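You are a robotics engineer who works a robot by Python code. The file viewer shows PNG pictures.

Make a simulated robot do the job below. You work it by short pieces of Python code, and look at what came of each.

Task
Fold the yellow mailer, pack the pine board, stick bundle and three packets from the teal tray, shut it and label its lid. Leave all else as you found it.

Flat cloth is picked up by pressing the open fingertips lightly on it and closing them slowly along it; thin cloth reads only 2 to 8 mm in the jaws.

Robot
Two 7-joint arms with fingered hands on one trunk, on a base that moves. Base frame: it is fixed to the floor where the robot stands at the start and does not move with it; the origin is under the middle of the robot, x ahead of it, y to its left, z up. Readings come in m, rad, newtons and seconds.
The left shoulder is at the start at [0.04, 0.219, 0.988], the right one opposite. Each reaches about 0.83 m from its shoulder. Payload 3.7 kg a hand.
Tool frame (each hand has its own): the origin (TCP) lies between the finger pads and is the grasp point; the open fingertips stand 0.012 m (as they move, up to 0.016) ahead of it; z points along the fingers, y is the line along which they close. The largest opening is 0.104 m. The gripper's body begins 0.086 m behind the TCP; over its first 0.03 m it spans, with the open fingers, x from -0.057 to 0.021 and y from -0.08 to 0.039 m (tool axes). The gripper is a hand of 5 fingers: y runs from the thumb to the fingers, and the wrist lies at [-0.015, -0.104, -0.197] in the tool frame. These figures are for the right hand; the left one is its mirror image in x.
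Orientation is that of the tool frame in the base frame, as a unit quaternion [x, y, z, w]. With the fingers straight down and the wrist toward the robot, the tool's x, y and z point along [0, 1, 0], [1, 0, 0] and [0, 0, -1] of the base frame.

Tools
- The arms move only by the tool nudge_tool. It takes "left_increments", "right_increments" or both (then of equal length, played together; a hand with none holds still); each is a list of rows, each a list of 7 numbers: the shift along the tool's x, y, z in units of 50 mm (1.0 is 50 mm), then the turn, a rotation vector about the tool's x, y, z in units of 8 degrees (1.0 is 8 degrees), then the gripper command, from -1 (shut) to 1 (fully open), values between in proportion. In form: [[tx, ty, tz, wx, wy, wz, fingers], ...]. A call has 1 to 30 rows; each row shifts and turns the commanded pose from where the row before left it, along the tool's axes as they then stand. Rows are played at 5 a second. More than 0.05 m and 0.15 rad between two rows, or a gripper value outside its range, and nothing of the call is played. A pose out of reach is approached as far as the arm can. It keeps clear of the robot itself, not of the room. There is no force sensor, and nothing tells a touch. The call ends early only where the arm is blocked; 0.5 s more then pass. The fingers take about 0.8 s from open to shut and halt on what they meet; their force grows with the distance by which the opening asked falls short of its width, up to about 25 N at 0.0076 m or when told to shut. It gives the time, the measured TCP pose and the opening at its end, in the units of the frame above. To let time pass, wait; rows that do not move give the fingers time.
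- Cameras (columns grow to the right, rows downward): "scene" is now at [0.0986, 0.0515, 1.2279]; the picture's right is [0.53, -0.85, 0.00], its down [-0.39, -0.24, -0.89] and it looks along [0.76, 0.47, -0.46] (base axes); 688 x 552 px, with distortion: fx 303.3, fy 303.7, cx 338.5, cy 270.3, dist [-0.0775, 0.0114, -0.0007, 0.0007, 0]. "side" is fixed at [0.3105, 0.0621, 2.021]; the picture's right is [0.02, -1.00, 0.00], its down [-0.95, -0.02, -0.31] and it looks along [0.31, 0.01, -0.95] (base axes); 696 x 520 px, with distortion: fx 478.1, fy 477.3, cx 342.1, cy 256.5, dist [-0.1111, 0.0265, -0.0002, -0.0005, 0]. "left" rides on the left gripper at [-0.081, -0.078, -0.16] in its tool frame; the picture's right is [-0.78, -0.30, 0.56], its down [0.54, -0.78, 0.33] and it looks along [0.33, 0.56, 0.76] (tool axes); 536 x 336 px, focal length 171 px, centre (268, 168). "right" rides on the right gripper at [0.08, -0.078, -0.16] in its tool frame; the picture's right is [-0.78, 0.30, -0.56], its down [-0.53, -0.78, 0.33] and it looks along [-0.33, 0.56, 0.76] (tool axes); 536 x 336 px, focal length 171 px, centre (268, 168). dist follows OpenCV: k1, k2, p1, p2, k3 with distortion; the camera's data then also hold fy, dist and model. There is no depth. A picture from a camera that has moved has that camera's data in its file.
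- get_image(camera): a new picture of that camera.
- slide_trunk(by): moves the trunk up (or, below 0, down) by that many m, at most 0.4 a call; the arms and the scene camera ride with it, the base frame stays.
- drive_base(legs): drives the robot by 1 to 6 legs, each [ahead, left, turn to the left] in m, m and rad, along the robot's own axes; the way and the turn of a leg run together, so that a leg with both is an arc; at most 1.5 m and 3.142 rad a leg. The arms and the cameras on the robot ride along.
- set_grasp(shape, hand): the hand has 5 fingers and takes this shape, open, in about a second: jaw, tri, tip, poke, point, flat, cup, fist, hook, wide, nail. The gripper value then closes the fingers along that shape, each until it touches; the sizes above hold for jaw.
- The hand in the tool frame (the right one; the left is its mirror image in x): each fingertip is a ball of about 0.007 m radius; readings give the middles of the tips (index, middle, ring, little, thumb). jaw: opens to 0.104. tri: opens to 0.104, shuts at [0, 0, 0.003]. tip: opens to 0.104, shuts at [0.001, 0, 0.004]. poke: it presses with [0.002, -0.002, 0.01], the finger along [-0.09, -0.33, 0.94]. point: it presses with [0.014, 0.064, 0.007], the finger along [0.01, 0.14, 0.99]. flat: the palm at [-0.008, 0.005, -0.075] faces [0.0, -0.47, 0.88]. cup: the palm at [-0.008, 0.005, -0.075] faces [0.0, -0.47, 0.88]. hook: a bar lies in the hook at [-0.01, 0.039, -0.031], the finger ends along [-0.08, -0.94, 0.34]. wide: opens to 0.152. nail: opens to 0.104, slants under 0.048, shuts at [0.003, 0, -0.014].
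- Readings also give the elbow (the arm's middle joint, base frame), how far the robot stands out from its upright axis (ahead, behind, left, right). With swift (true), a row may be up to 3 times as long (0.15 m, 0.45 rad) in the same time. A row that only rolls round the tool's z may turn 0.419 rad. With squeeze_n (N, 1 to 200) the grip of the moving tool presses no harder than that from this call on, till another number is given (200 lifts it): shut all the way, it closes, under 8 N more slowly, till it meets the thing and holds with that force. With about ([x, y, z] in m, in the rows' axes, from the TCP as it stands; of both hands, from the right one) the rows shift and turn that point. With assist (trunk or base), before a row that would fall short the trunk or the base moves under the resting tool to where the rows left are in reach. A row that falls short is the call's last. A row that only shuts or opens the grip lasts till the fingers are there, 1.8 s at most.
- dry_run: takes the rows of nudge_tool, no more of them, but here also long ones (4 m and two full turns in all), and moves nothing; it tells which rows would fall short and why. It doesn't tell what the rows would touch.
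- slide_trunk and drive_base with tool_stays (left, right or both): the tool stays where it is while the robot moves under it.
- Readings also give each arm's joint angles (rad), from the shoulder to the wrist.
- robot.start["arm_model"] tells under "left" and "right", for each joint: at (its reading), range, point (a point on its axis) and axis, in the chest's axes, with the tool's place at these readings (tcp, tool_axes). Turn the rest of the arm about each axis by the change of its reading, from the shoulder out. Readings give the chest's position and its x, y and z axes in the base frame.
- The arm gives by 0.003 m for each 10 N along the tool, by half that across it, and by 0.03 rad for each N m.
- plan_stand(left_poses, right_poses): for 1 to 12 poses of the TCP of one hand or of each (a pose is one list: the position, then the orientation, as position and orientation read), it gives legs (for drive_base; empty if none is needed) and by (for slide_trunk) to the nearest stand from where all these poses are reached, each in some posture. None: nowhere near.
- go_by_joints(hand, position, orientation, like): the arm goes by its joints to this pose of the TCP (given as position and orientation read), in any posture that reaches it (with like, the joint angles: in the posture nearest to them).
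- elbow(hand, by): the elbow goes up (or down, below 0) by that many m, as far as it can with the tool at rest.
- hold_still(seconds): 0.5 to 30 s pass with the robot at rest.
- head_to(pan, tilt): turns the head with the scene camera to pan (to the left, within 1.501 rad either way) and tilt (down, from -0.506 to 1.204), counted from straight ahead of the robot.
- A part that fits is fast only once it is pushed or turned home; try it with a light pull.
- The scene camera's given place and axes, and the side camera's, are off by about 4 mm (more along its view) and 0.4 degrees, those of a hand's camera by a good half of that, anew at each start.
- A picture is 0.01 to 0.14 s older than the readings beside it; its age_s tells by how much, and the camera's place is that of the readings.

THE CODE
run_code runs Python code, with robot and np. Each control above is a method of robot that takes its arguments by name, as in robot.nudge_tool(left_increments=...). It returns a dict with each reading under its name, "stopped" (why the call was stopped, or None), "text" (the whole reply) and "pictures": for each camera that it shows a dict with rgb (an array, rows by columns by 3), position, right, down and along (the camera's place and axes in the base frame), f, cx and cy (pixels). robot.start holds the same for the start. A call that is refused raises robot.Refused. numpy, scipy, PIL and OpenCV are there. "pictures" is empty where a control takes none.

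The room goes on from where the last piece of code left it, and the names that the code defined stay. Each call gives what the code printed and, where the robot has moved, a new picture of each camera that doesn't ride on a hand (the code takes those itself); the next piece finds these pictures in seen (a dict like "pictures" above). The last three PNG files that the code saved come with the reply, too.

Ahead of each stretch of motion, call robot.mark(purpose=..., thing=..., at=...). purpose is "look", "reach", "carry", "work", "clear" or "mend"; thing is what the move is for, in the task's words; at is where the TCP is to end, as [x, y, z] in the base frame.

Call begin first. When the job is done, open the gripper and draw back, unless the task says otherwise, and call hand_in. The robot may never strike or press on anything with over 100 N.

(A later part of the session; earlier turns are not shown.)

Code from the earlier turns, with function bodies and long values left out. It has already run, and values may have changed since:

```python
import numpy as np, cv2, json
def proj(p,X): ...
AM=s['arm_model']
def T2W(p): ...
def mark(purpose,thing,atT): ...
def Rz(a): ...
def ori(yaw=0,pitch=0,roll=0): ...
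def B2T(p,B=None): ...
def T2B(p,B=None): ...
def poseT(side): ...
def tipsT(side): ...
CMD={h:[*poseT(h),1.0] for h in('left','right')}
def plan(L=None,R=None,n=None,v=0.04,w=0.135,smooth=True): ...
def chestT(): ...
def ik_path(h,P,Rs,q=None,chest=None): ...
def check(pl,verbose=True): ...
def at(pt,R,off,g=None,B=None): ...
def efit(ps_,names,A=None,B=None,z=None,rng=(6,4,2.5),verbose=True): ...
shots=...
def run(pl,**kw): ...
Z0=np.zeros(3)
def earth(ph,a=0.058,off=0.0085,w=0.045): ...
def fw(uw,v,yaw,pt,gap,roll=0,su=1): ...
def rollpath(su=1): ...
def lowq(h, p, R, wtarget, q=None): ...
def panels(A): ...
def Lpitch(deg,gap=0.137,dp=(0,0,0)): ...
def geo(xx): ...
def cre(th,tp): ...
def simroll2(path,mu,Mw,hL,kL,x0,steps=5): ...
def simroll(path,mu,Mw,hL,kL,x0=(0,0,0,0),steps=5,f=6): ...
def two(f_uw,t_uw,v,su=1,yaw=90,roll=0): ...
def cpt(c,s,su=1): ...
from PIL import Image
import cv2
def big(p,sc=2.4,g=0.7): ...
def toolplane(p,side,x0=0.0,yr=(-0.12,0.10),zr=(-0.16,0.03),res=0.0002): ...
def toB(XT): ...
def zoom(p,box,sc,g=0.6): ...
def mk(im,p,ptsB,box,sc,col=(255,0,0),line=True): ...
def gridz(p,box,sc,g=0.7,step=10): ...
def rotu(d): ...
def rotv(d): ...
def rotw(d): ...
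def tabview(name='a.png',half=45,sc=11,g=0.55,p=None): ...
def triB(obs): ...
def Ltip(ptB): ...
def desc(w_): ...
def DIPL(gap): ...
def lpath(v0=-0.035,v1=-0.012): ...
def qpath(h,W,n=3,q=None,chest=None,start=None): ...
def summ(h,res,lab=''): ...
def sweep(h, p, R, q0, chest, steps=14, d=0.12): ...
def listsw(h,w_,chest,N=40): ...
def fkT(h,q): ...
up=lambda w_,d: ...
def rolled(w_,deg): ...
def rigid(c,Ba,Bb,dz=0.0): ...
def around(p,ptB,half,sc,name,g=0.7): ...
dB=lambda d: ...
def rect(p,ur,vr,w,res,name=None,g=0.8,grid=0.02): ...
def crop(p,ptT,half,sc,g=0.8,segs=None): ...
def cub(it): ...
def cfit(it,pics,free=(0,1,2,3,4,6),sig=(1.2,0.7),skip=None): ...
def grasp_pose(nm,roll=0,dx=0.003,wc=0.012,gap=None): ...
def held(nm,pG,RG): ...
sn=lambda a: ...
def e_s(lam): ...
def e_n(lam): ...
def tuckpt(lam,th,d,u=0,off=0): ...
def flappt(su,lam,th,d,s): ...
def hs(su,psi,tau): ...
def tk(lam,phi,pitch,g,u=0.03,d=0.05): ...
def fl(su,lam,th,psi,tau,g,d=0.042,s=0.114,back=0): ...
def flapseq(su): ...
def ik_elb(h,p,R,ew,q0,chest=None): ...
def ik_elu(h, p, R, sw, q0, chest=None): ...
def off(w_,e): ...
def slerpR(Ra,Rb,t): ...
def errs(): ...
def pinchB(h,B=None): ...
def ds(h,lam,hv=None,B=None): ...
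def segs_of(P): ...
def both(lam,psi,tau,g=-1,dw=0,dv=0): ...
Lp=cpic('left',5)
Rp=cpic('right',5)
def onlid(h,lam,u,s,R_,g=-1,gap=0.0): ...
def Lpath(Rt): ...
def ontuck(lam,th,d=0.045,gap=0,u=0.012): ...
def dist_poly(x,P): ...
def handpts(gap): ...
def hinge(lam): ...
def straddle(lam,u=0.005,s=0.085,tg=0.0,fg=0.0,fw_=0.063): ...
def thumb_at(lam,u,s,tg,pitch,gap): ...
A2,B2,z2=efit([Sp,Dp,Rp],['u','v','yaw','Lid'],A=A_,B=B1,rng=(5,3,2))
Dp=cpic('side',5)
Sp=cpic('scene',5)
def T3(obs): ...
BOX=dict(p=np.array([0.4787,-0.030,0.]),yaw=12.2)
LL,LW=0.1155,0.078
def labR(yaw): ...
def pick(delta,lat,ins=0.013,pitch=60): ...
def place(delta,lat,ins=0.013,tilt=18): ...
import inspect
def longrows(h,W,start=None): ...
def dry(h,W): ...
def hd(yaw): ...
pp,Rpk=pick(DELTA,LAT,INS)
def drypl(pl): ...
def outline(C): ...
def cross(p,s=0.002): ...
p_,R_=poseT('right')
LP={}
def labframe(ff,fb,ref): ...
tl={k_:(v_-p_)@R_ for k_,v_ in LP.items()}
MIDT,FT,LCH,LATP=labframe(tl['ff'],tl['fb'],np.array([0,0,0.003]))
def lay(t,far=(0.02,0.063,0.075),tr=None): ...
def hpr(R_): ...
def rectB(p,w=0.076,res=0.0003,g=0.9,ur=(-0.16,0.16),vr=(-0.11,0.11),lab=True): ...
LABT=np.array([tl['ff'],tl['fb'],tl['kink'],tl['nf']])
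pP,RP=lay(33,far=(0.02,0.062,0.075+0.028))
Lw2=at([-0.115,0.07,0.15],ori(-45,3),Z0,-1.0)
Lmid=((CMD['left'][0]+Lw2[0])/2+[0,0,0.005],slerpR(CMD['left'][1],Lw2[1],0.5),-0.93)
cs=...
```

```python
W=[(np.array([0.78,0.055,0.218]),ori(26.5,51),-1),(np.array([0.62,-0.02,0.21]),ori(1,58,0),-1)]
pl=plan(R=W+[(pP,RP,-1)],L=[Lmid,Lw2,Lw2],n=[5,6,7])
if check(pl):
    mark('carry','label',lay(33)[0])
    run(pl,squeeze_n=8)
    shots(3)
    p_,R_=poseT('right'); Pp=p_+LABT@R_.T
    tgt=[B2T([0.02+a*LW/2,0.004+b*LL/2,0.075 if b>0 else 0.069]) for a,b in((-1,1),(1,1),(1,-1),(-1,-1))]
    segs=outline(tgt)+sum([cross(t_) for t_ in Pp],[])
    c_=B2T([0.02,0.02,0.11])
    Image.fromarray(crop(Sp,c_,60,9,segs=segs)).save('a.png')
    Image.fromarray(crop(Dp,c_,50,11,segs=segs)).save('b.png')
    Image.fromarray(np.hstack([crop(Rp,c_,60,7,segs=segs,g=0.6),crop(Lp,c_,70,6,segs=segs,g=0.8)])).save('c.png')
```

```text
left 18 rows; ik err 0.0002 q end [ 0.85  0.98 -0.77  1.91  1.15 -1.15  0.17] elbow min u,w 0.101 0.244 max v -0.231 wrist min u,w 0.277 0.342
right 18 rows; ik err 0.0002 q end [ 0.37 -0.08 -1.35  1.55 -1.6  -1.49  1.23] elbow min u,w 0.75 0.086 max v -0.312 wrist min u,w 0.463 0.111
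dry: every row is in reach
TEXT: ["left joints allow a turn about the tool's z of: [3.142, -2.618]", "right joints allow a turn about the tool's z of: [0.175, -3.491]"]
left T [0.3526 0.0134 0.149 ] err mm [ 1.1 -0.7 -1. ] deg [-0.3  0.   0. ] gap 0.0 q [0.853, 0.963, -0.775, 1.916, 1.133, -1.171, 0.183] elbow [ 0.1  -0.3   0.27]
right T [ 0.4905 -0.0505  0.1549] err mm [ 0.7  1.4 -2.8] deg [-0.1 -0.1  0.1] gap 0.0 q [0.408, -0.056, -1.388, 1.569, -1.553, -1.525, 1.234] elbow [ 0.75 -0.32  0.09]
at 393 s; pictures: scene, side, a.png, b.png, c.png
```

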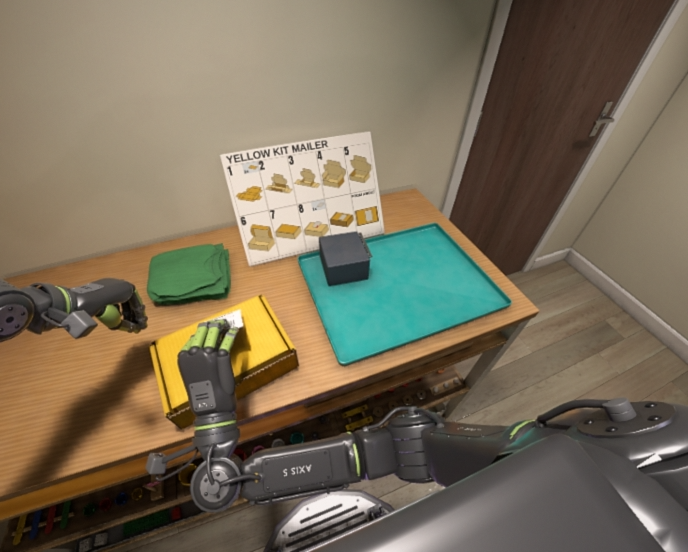

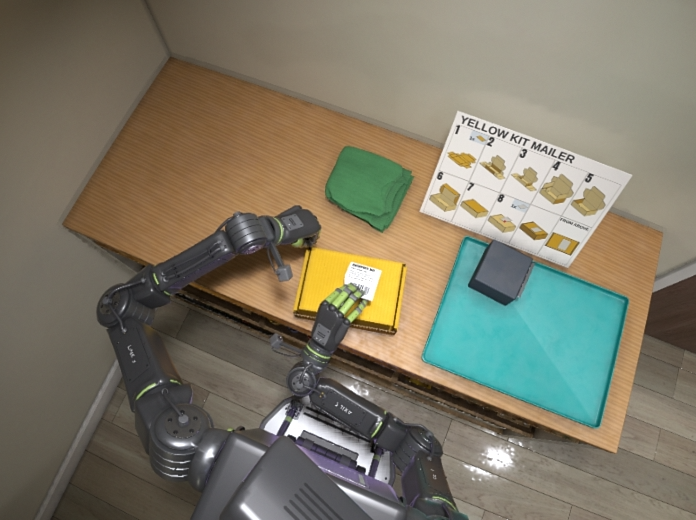

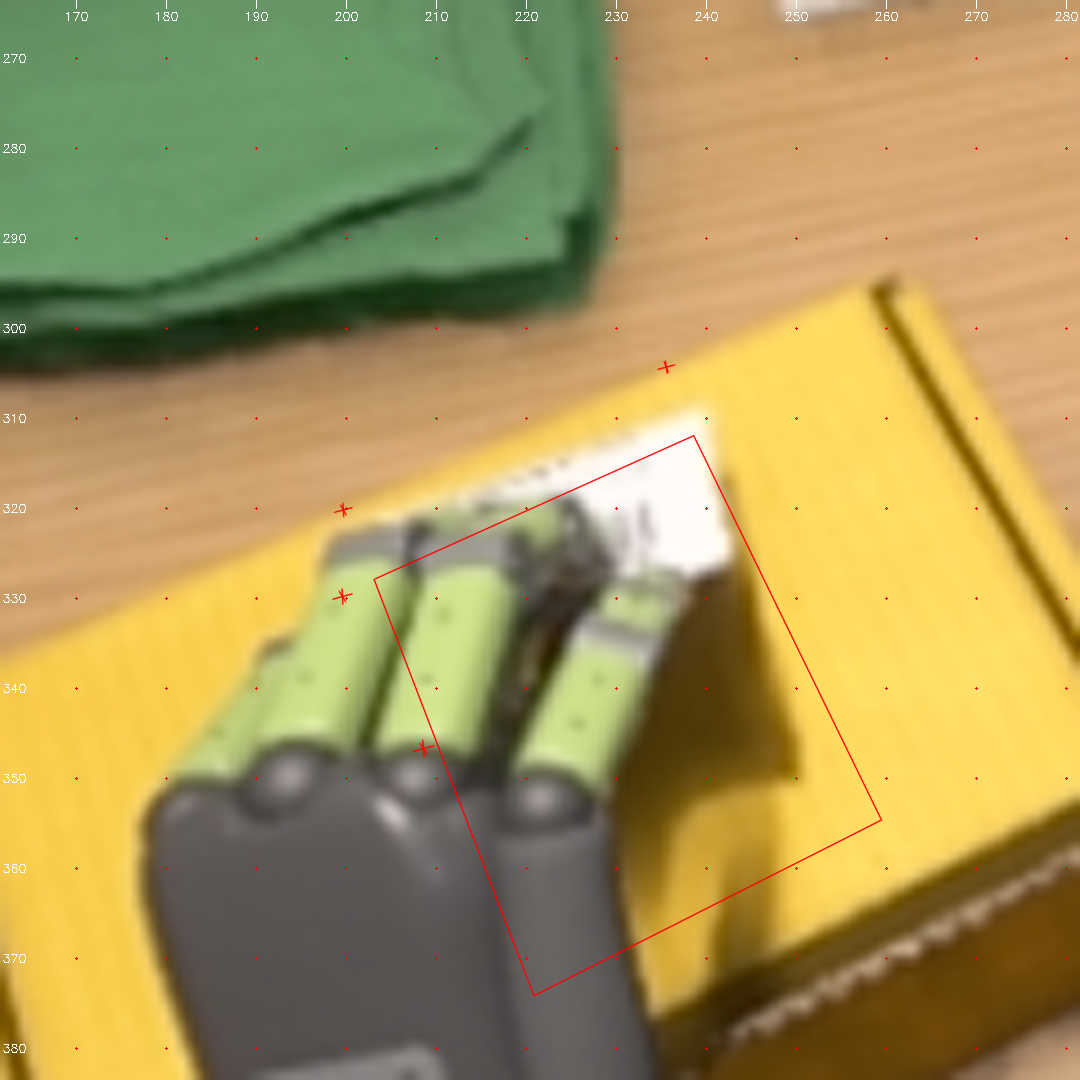

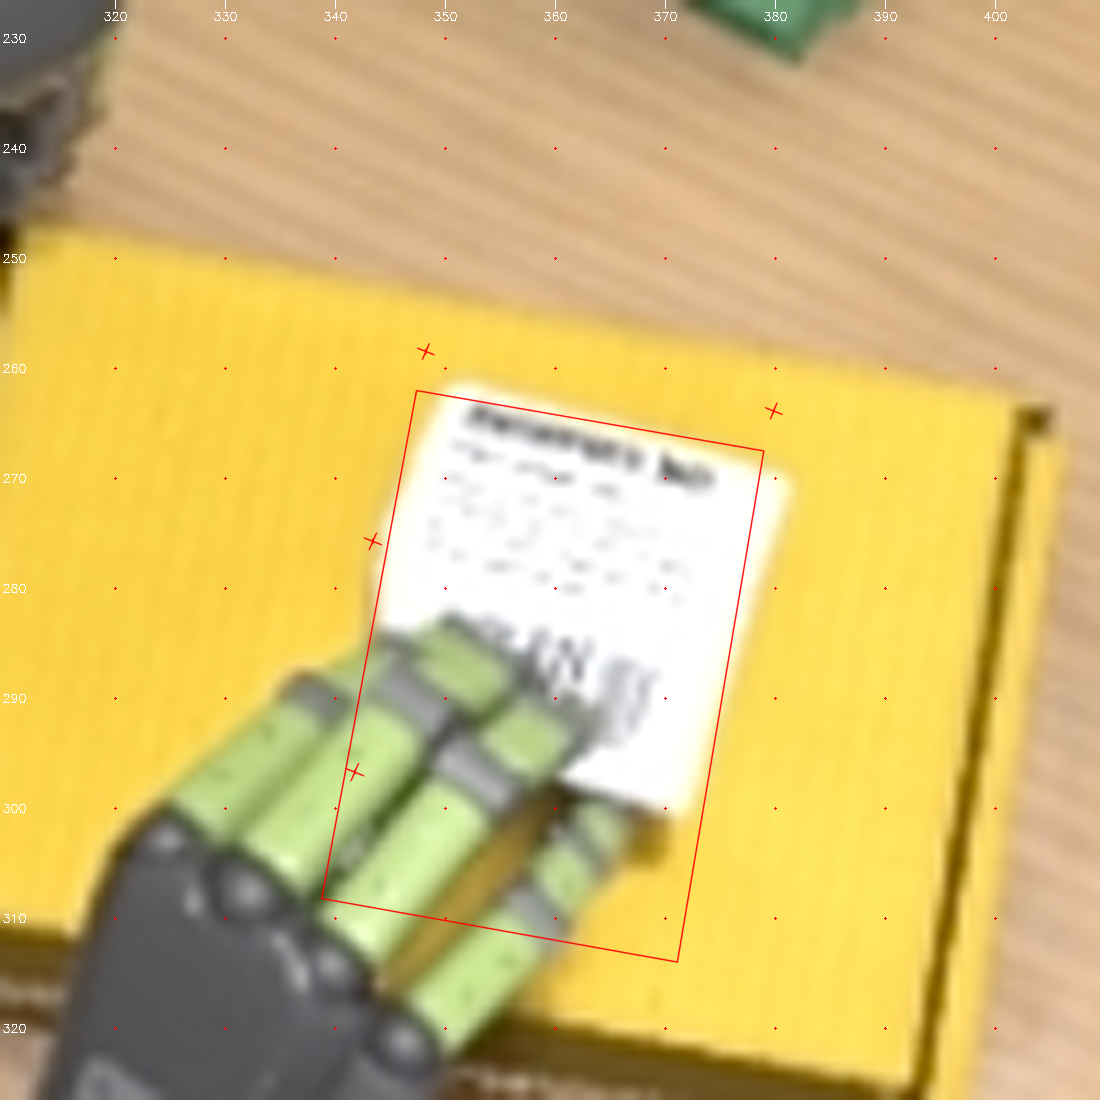

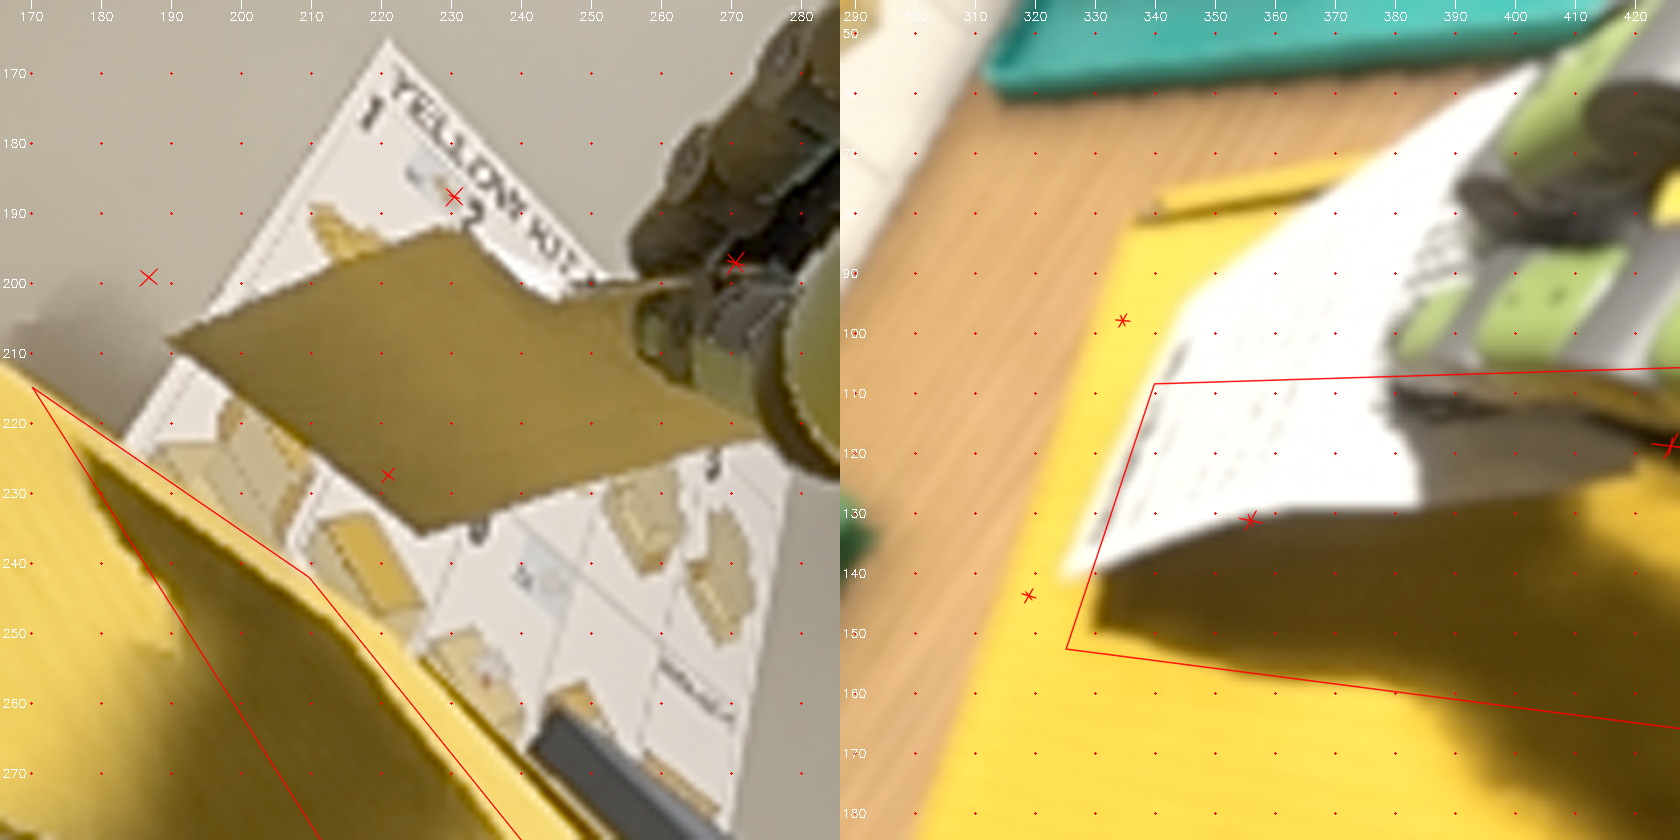

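```python
obs={'ff':[(Dp,(350,260.8)),(Rp,(188.5,208.3)),(Lp,(324,141.5))],
     'fb':[(Sp,(240.3,308)),(Dp,(381.8,269.5)),(Rp,(226,236.3)),(Lp,(344,94.5))],
     'kink':[(Rp,(230.5,192)),(Lp,(359,130))],
     'val':[(Rp,(245,203)),(Lp,(384,129.5))],
     'nb':[(Sp,(243,326.5)),(Dp,(372,301.2)),(Lp,(404,54.5))],
     'nf':[(Rp,(268,198)),(Lp,(420,123))]}
p_,R_=poseT('right'); LP={}
for k_,o in obs.items():
    x=T3(o); LP[k_]=x[0]; print(k_,T2B(x[0]).round(4),x[1],'tool',((x[0]-p_)@R_).round(4))
for a,b in (('ff','fb'),('ff','kink'),('kink','val'),('val','nf'),('fb','nb'),('nb','nf')): print(a,b,np.linalg.norm(LP[a]-LP[b]).round(4))
print(T2B(p_),[T2B(t_).round(4) for t_ in tipsT('right')])
print(((tipsT('left')-poseT('left')[0])@poseT('left')[1]).round(4))
```

```text
ff [-0.0106  0.0594  0.0937] 1.3 tool [ 0.0632 -0.0304  0.0764]
fb [0.066  0.0516 0.0959] 1.1 tool [-0.0081 -0.0365  0.1051]
kink [-0.0156  0.0065  0.1349] 0.2 tool [ 0.0366 -0.008   0.0189]
val [-0.0115 -0.0162  0.1327] 1.9 tool [ 0.0238 -0.0176  0.0021]
nb [ 0.0541 -0.0309  0.1481] 16.8 tool [-0.0434 -0.0126  0.0165]
nf [-0.0146 -0.0416  0.147 ] 1.6 tool [ 0.0128 -0.012  -0.0244]
ff fb 0.0771
ff kink 0.0673
kink val 0.0232
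val nf 0.0293
fb nb 0.0983
nb nf 0.0695
[ 0.00716362 -0.02247841  0.1549    ] [array([ 0.004 , -0.0173,  0.1547]), array([ 0.0171, -0.0241,  0.1612]), array([ 0.0307, -0.0308,  0.1691]), array([ 0.0391, -0.0504,  0.17  ]), array([ 0.009 , -0.022 ,  0.1474])]
[[-0.0058  0.0051  0.004 ]
 [ 0.0114  0.0021  0.0037]
 [ 0.027   0.0043  0.0006]
 [ 0.0432  0.0065 -0.0119]
 [ 0.0004 -0.0042  0.0016]]
at 393 s; pictures: none, as the robot has not moved
```

```python
tl={k_:(v_-p_)@R_ for k_,v_ in LP.items()}
MIDT,FT,LCH,LATP=labframe(tl['ff'],tl['fb'],np.array([0,0,0.003])); print(MIDT,LCH,LATP)
LABT=np.array([tl['ff'],tl['fb'],tl['kink'],tl['val'],tl['nf']])
pA,RA=lay(35,far=(0.020,0.0615,0.075+0.007)); print(T2B(pA),hpr(RA))
pl=plan(R=[(pA,RA,-1)],n=[3])
if check(pl):
    run(pl,squeeze_n=8)
    shots(3)
    p_,R_=poseT('right'); Pp=p_+LABT@R_.T
    segs=outline(tgt)+sum([cross(t_) for t_ in Pp],[])
    c_=B2T([0.02,0.02,0.10])
    Image.fromarray(crop(Sp,c_,50,10,segs=segs)).save('a.png')
    Image.fromarray(crop(Dp,c_,45,11,segs=segs)).save('b.png')
    Image.fromarray(np.hstack([crop(Rp,c_,60,7,segs=segs,g=0.6),crop(Lp,c_,70,6,segs=segs,g=0.8)])).save('c.png')
    print([T2B(x).round(4) for x in Pp])
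```

```text
[ 0.02759096 -0.03343641  0.09074722] 0.09738937285029615 -0.009702551501988158
[ 0.00918321 -0.0209849   0.13851151] [-10.2  77.5  -9.7]
right 3 rows; ik err 0.0001 q end [ 0.42  0.01 -1.42  1.54 -1.57 -1.48  1.39] elbow min u,w 0.752 0.093 max v -0.317 wrist min u,w 0.463 0.083
dry: every row is in reach
TEXT: ["right joints allow a turn about the tool's z of: [0.349, -3.665]"]
right T [ 0.4936 -0.0471  0.1357] err mm [ 1.5  1.5 -2.8] deg [0.1 0.1 0.3] gap 0.0 q [0.445, 0.024, -1.449, 1.552, -1.546, -1.501, 1.405] elbow [ 0.78 -0.31  0.1 ]
[array([-0.0172,  0.0626,  0.0794]), array([0.0598, 0.063 , 0.0792]), array([-0.0154,  0.0075,  0.1178]), array([-0.0089, -0.0145,  0.1143]), array([-0.0089, -0.0407,  0.1274])]
at 394 s; pictures: scene, side, a.png, b.png, c.png
```

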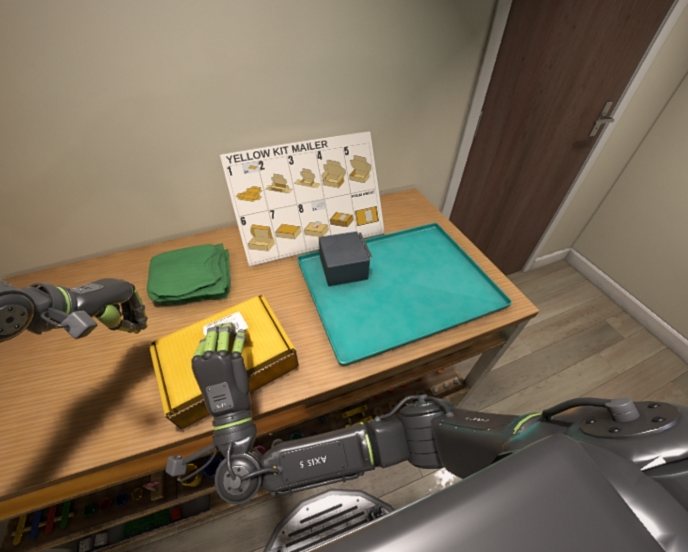

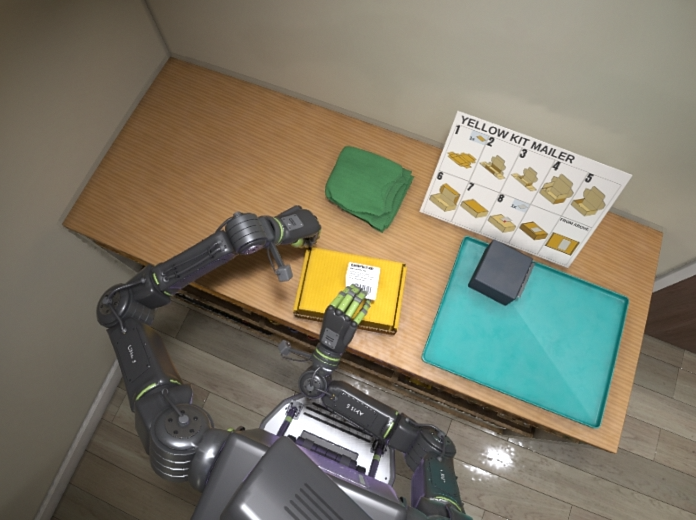

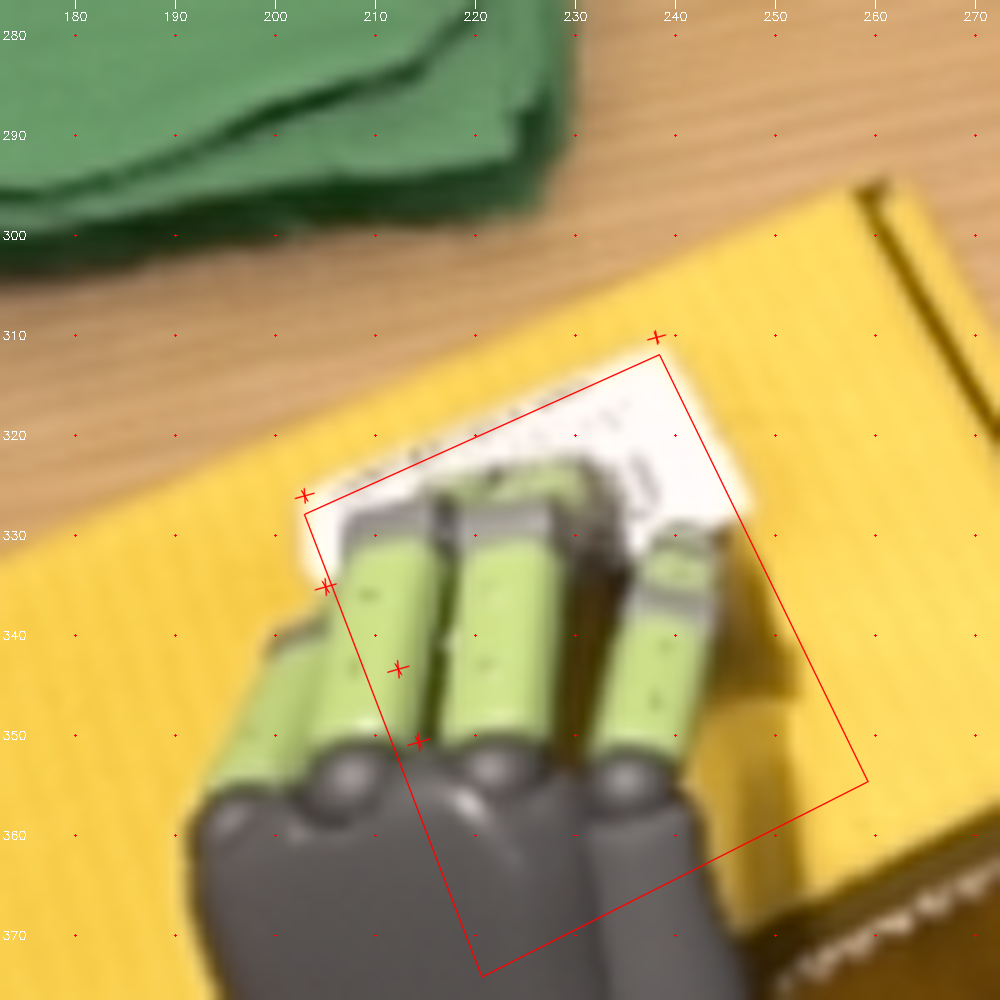

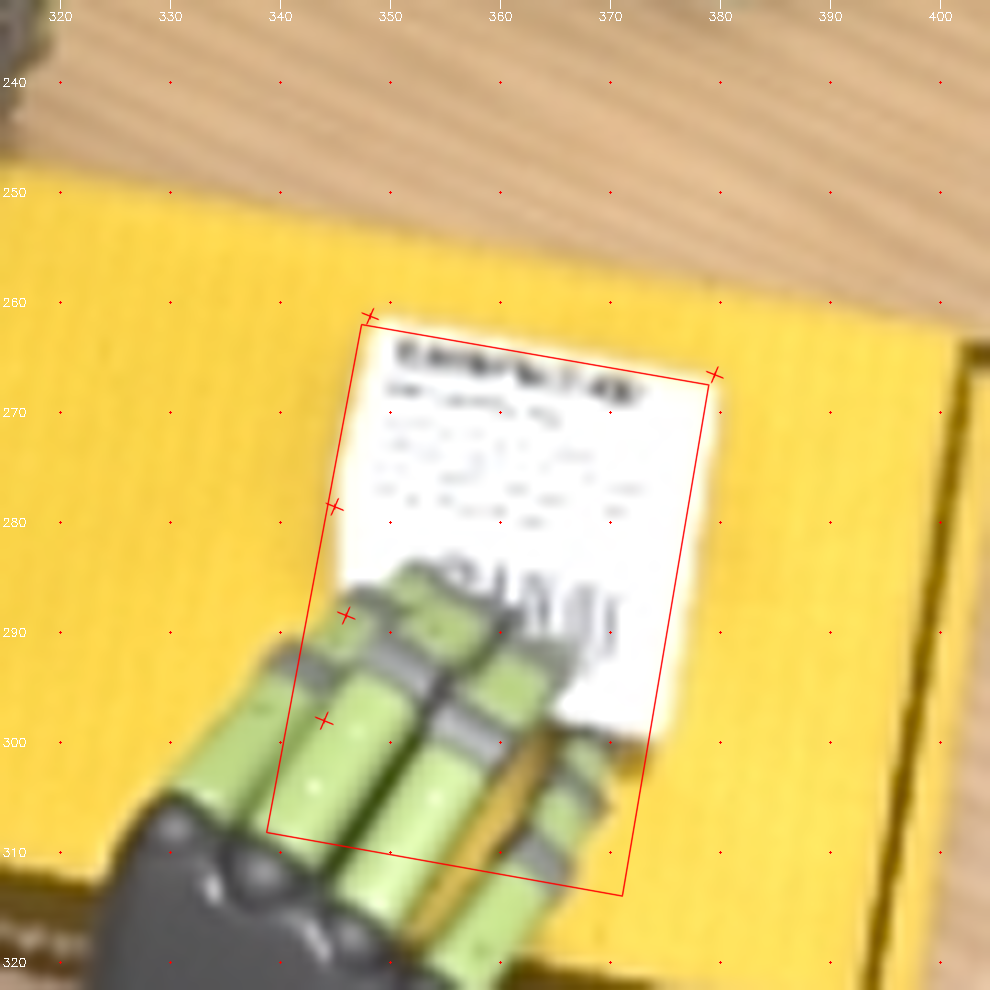

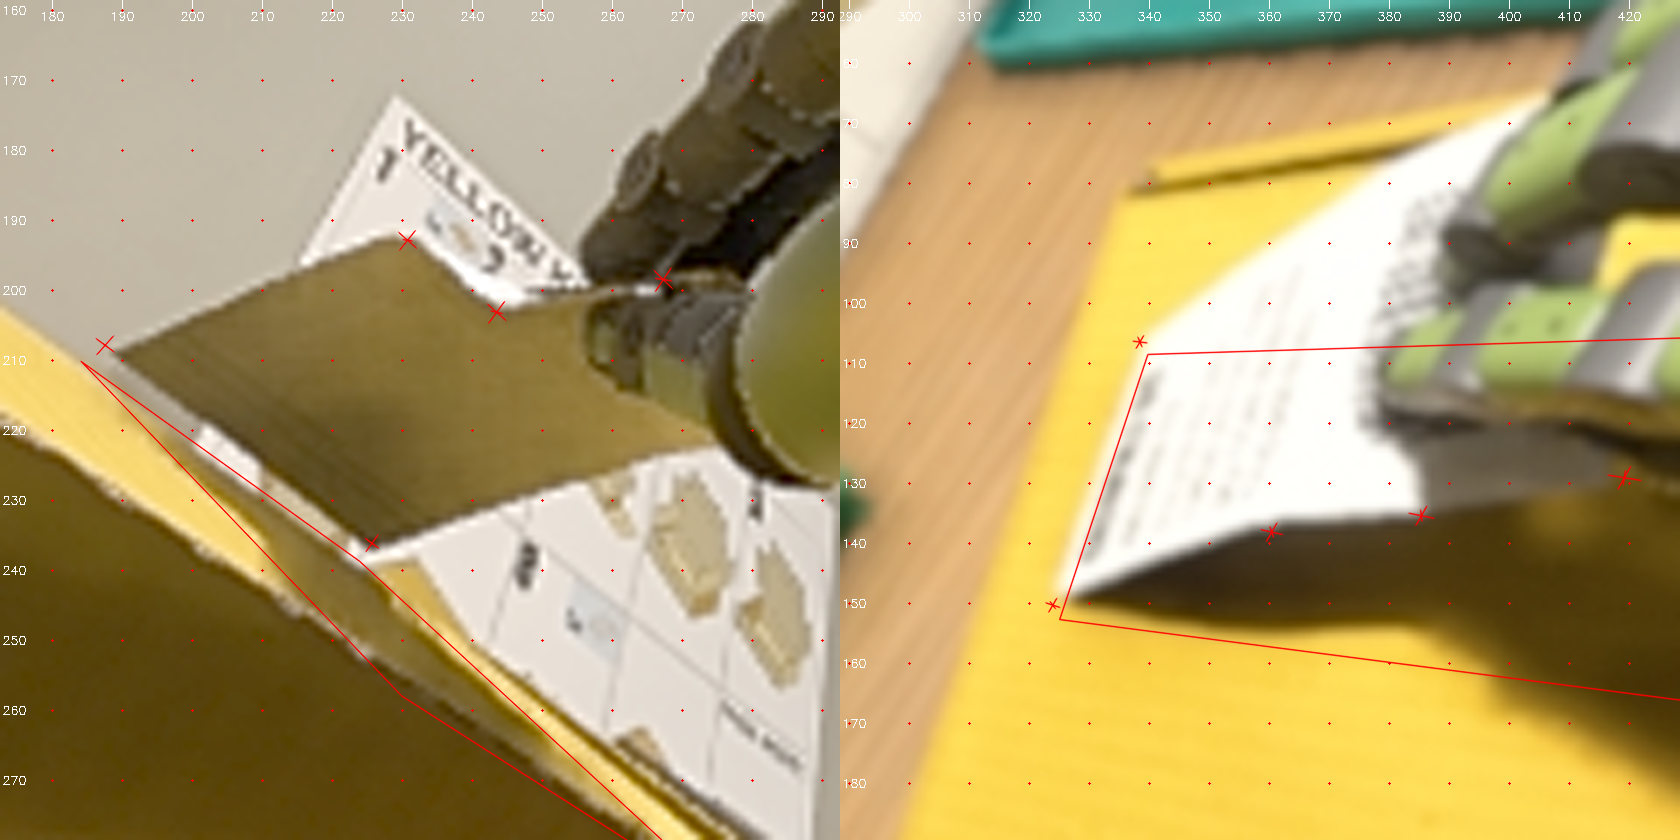

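```python
p0,R0r,_=CMD['right']; RBx=Rz(BOX['yaw'])
Rlow=RBx@rotu(-6)@RBx.T@R0r; print(hpr(Rlow))
Rmid=slerpR(R0r,Rlow,0.5)
W=[(p0+RBx@np.array([-0.0005,-0.0005,-0.006]),R0r,-1),(p0+RBx@np.array([-0.0005,-0.008,-0.017]),Rmid,-1),(p0+RBx@np.array([-0.0005,-0.0145,-0.0275]),Rlow,-1)]
pl=plan(R=W,n=[2,2,2])
if check(pl):
    mark('work','label (lay it on the lid)',W[-1][0])
    run(pl,squeeze_n=8)
    shots(3)
    segs=outline(tgt)
    c_=B2T([0.02,0.01,0.09])
    Image.fromarray(crop(Sp,c_,50,10,segs=segs)).save('a.png')
    Image.fromarray(crop(Dp,c_,45,11,segs=segs)).save('b.png')
    Image.fromarray(np.hstack([crop(Rp,c_,70,6,segs=None,g=0.6),crop(Lp,c_,70,6,segs=None,g=0.8)])).save('c.png')
    print(T2B(poseT('right')[0]))
```

```text
[-10.8  71.9 -11.8]
right 6 rows; ik err 0.0002 q end [ 0.39  0.02 -1.45  1.57 -1.5  -1.5   1.35] elbow min u,w 0.776 0.089 max v -0.311 wrist min u,w 0.486 0.077
dry: every row is in reach
TEXT: ["right joints allow a turn about the tool's z of: [0.349, -3.665]"]
right T [ 0.4936 -0.0615  0.1098] err mm [-1.1  1.4 -1.2] deg [ 0.1  0.4 -0. ] gap 0.0 q [0.387, 0.03, -1.449, 1.578, -1.499, -1.497, 1.36] elbow [ 0.78 -0.33  0.09]
[ 0.0079403  -0.03390499  0.1098    ]
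at 396 s; pictures: scene, side, a.png, b.png, c.png
```

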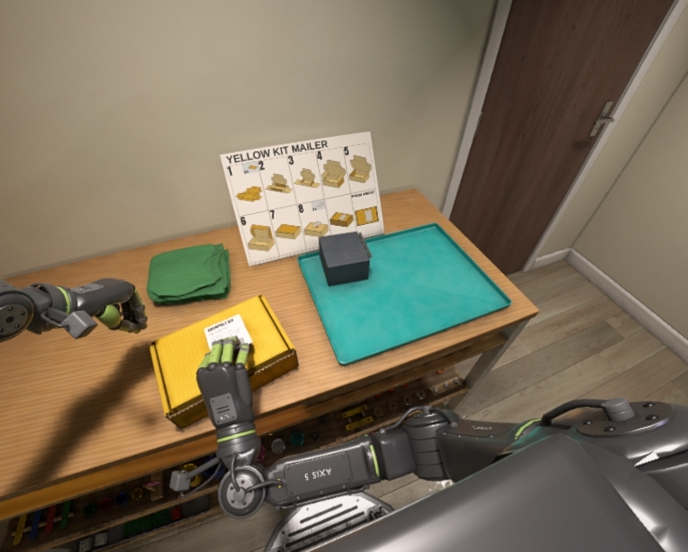

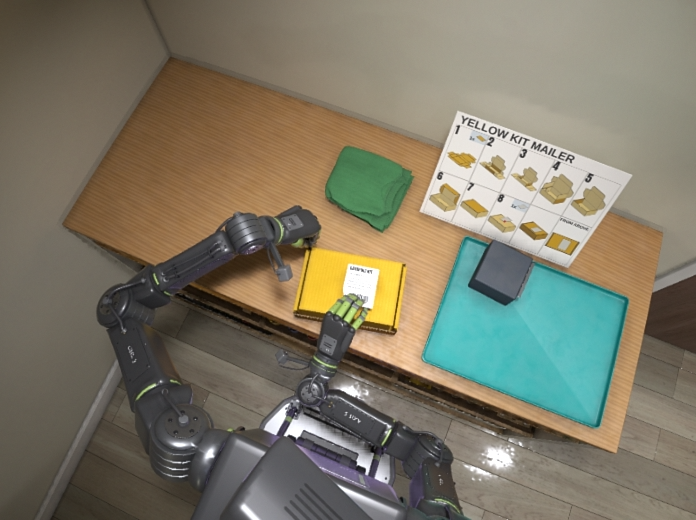

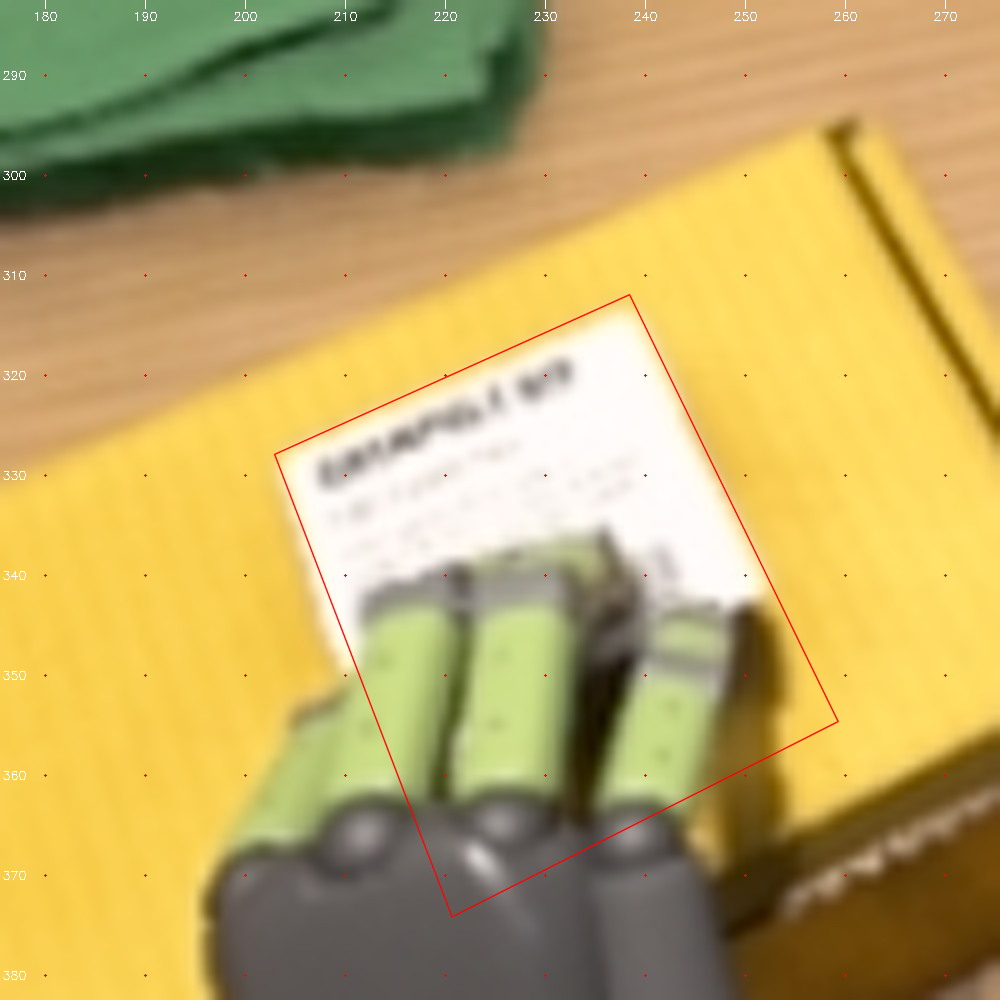

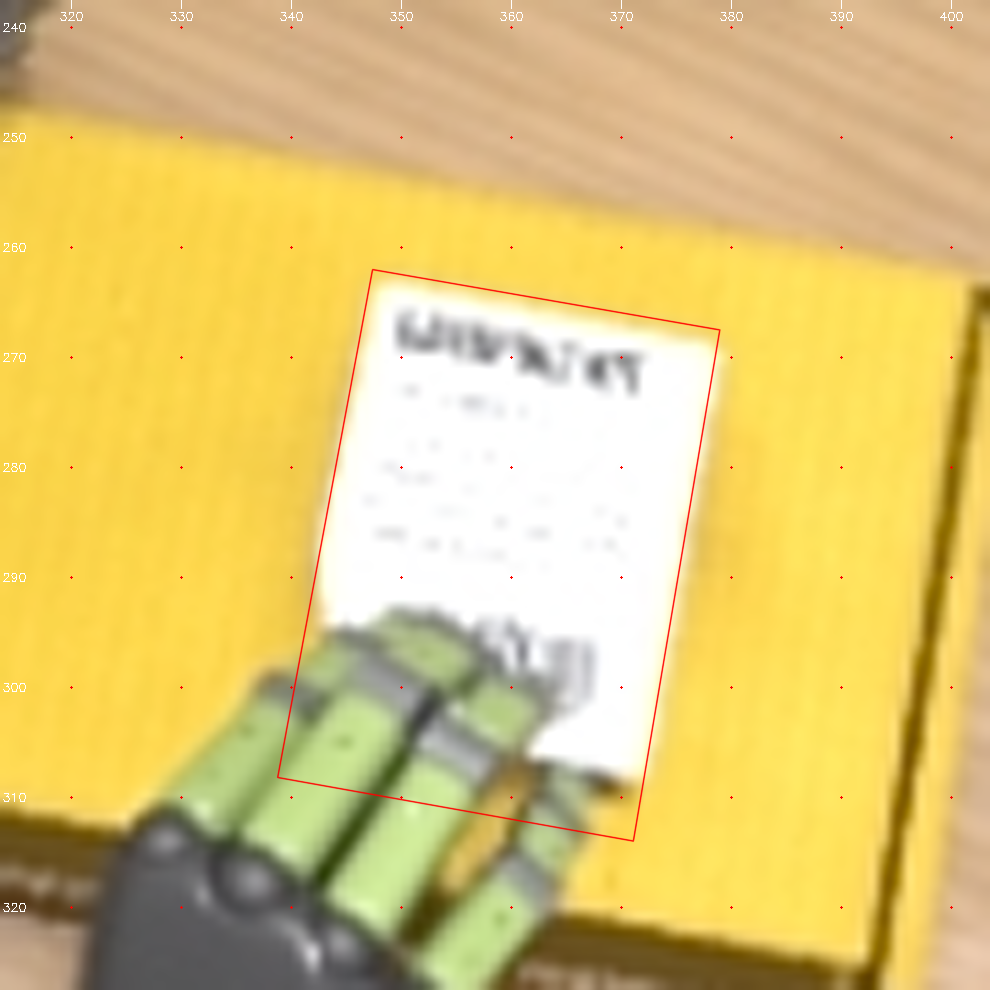

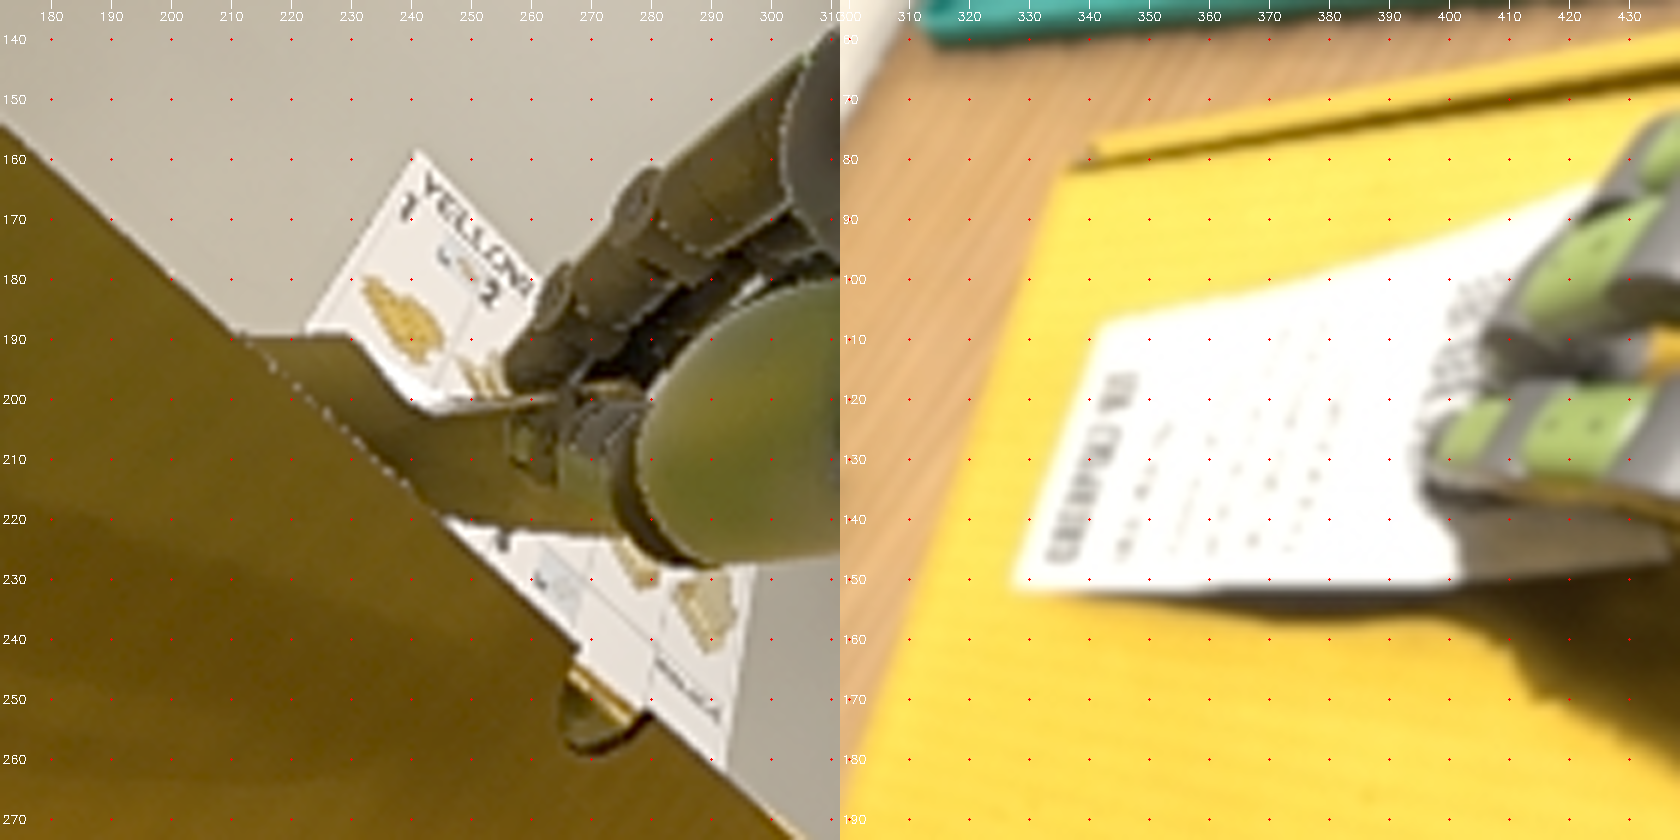

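```python
def lidw(v): return 0.075+(v-0.083)*0.042
RLp=ori(-10,0,-2)
tl_=((tipsT('left')-poseT('left')[0])@poseT('left')[1]); print((tl_@RLp.T).round(4))
def lpress(u,v,h,R_=RLp):   # middle fingertip over (u,v), its underside h above the lid
    return at([u,v,lidw(v)+0.007+h],R_,[0.0114,0.003,0.0038],-1.0)
W=[lpress(0.005,0.054,0.042,ori(-17,1,-2)),lpress(0.019,0.049,0.014),lpress(0.019,0.049,-0.0012)]
pl=plan(L=W,n=[5,2,3])
if check(pl):
    mark('work','label (press its far end onto the lid)',W[-1][0])
    run(pl)
    shots(3)
    c_=B2T([0.02,0.01,0.09])
    Image.fromarray(crop(Sp,c_,70,7,segs=outline(tgt))).save('a.png')
    Image.fromarray(crop(Lp,c_,90,6,segs=None,g=1.0)).save('b.png')
    Image.fromarray(crop(Rp,c_,70,7,segs=None,g=0.6)).save('c.png')
    print([T2B(t_).round(4) for t_ in tipsT('left')])
```

```text
[[ 0.0067  0.004  -0.0038]
 [-0.0107  0.004  -0.0041]
 [-0.0258  0.0089 -0.0015]
 [-0.0418  0.014   0.0104]
 [-0.0011 -0.0041 -0.0016]]
left 10 rows; ik err 0.0002 q end [ 0.86  0.45 -1.02  1.86  0.42 -1.58  1.09] elbow min u,w 0.1 0.199 max v -0.215 wrist min u,w 0.277 0.28
dry: every row is in reach
TEXT: ["left joints allow a turn about the tool's z of: [3.665, -0.698]"]
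left T [0.4999 0.0196 0.0865] err mm [1.6 0.3 2.9] deg [ 0.4 -0.2  0. ] gap 0.0 q [0.866, 0.442, -1.021, 1.862, 0.412, -1.585, 1.094] elbow [ 0.24 -0.22  0.2 ]
[array([0.038 , 0.0467, 0.0829]), array([0.0205, 0.0481, 0.0824]), array([0.0054, 0.053 , 0.0849]), array([-0.0106,  0.0579,  0.0967]), array([0.0291, 0.04  , 0.0832])]
at 398 s; pictures: scene, side, a.png, b.png, c.png
```

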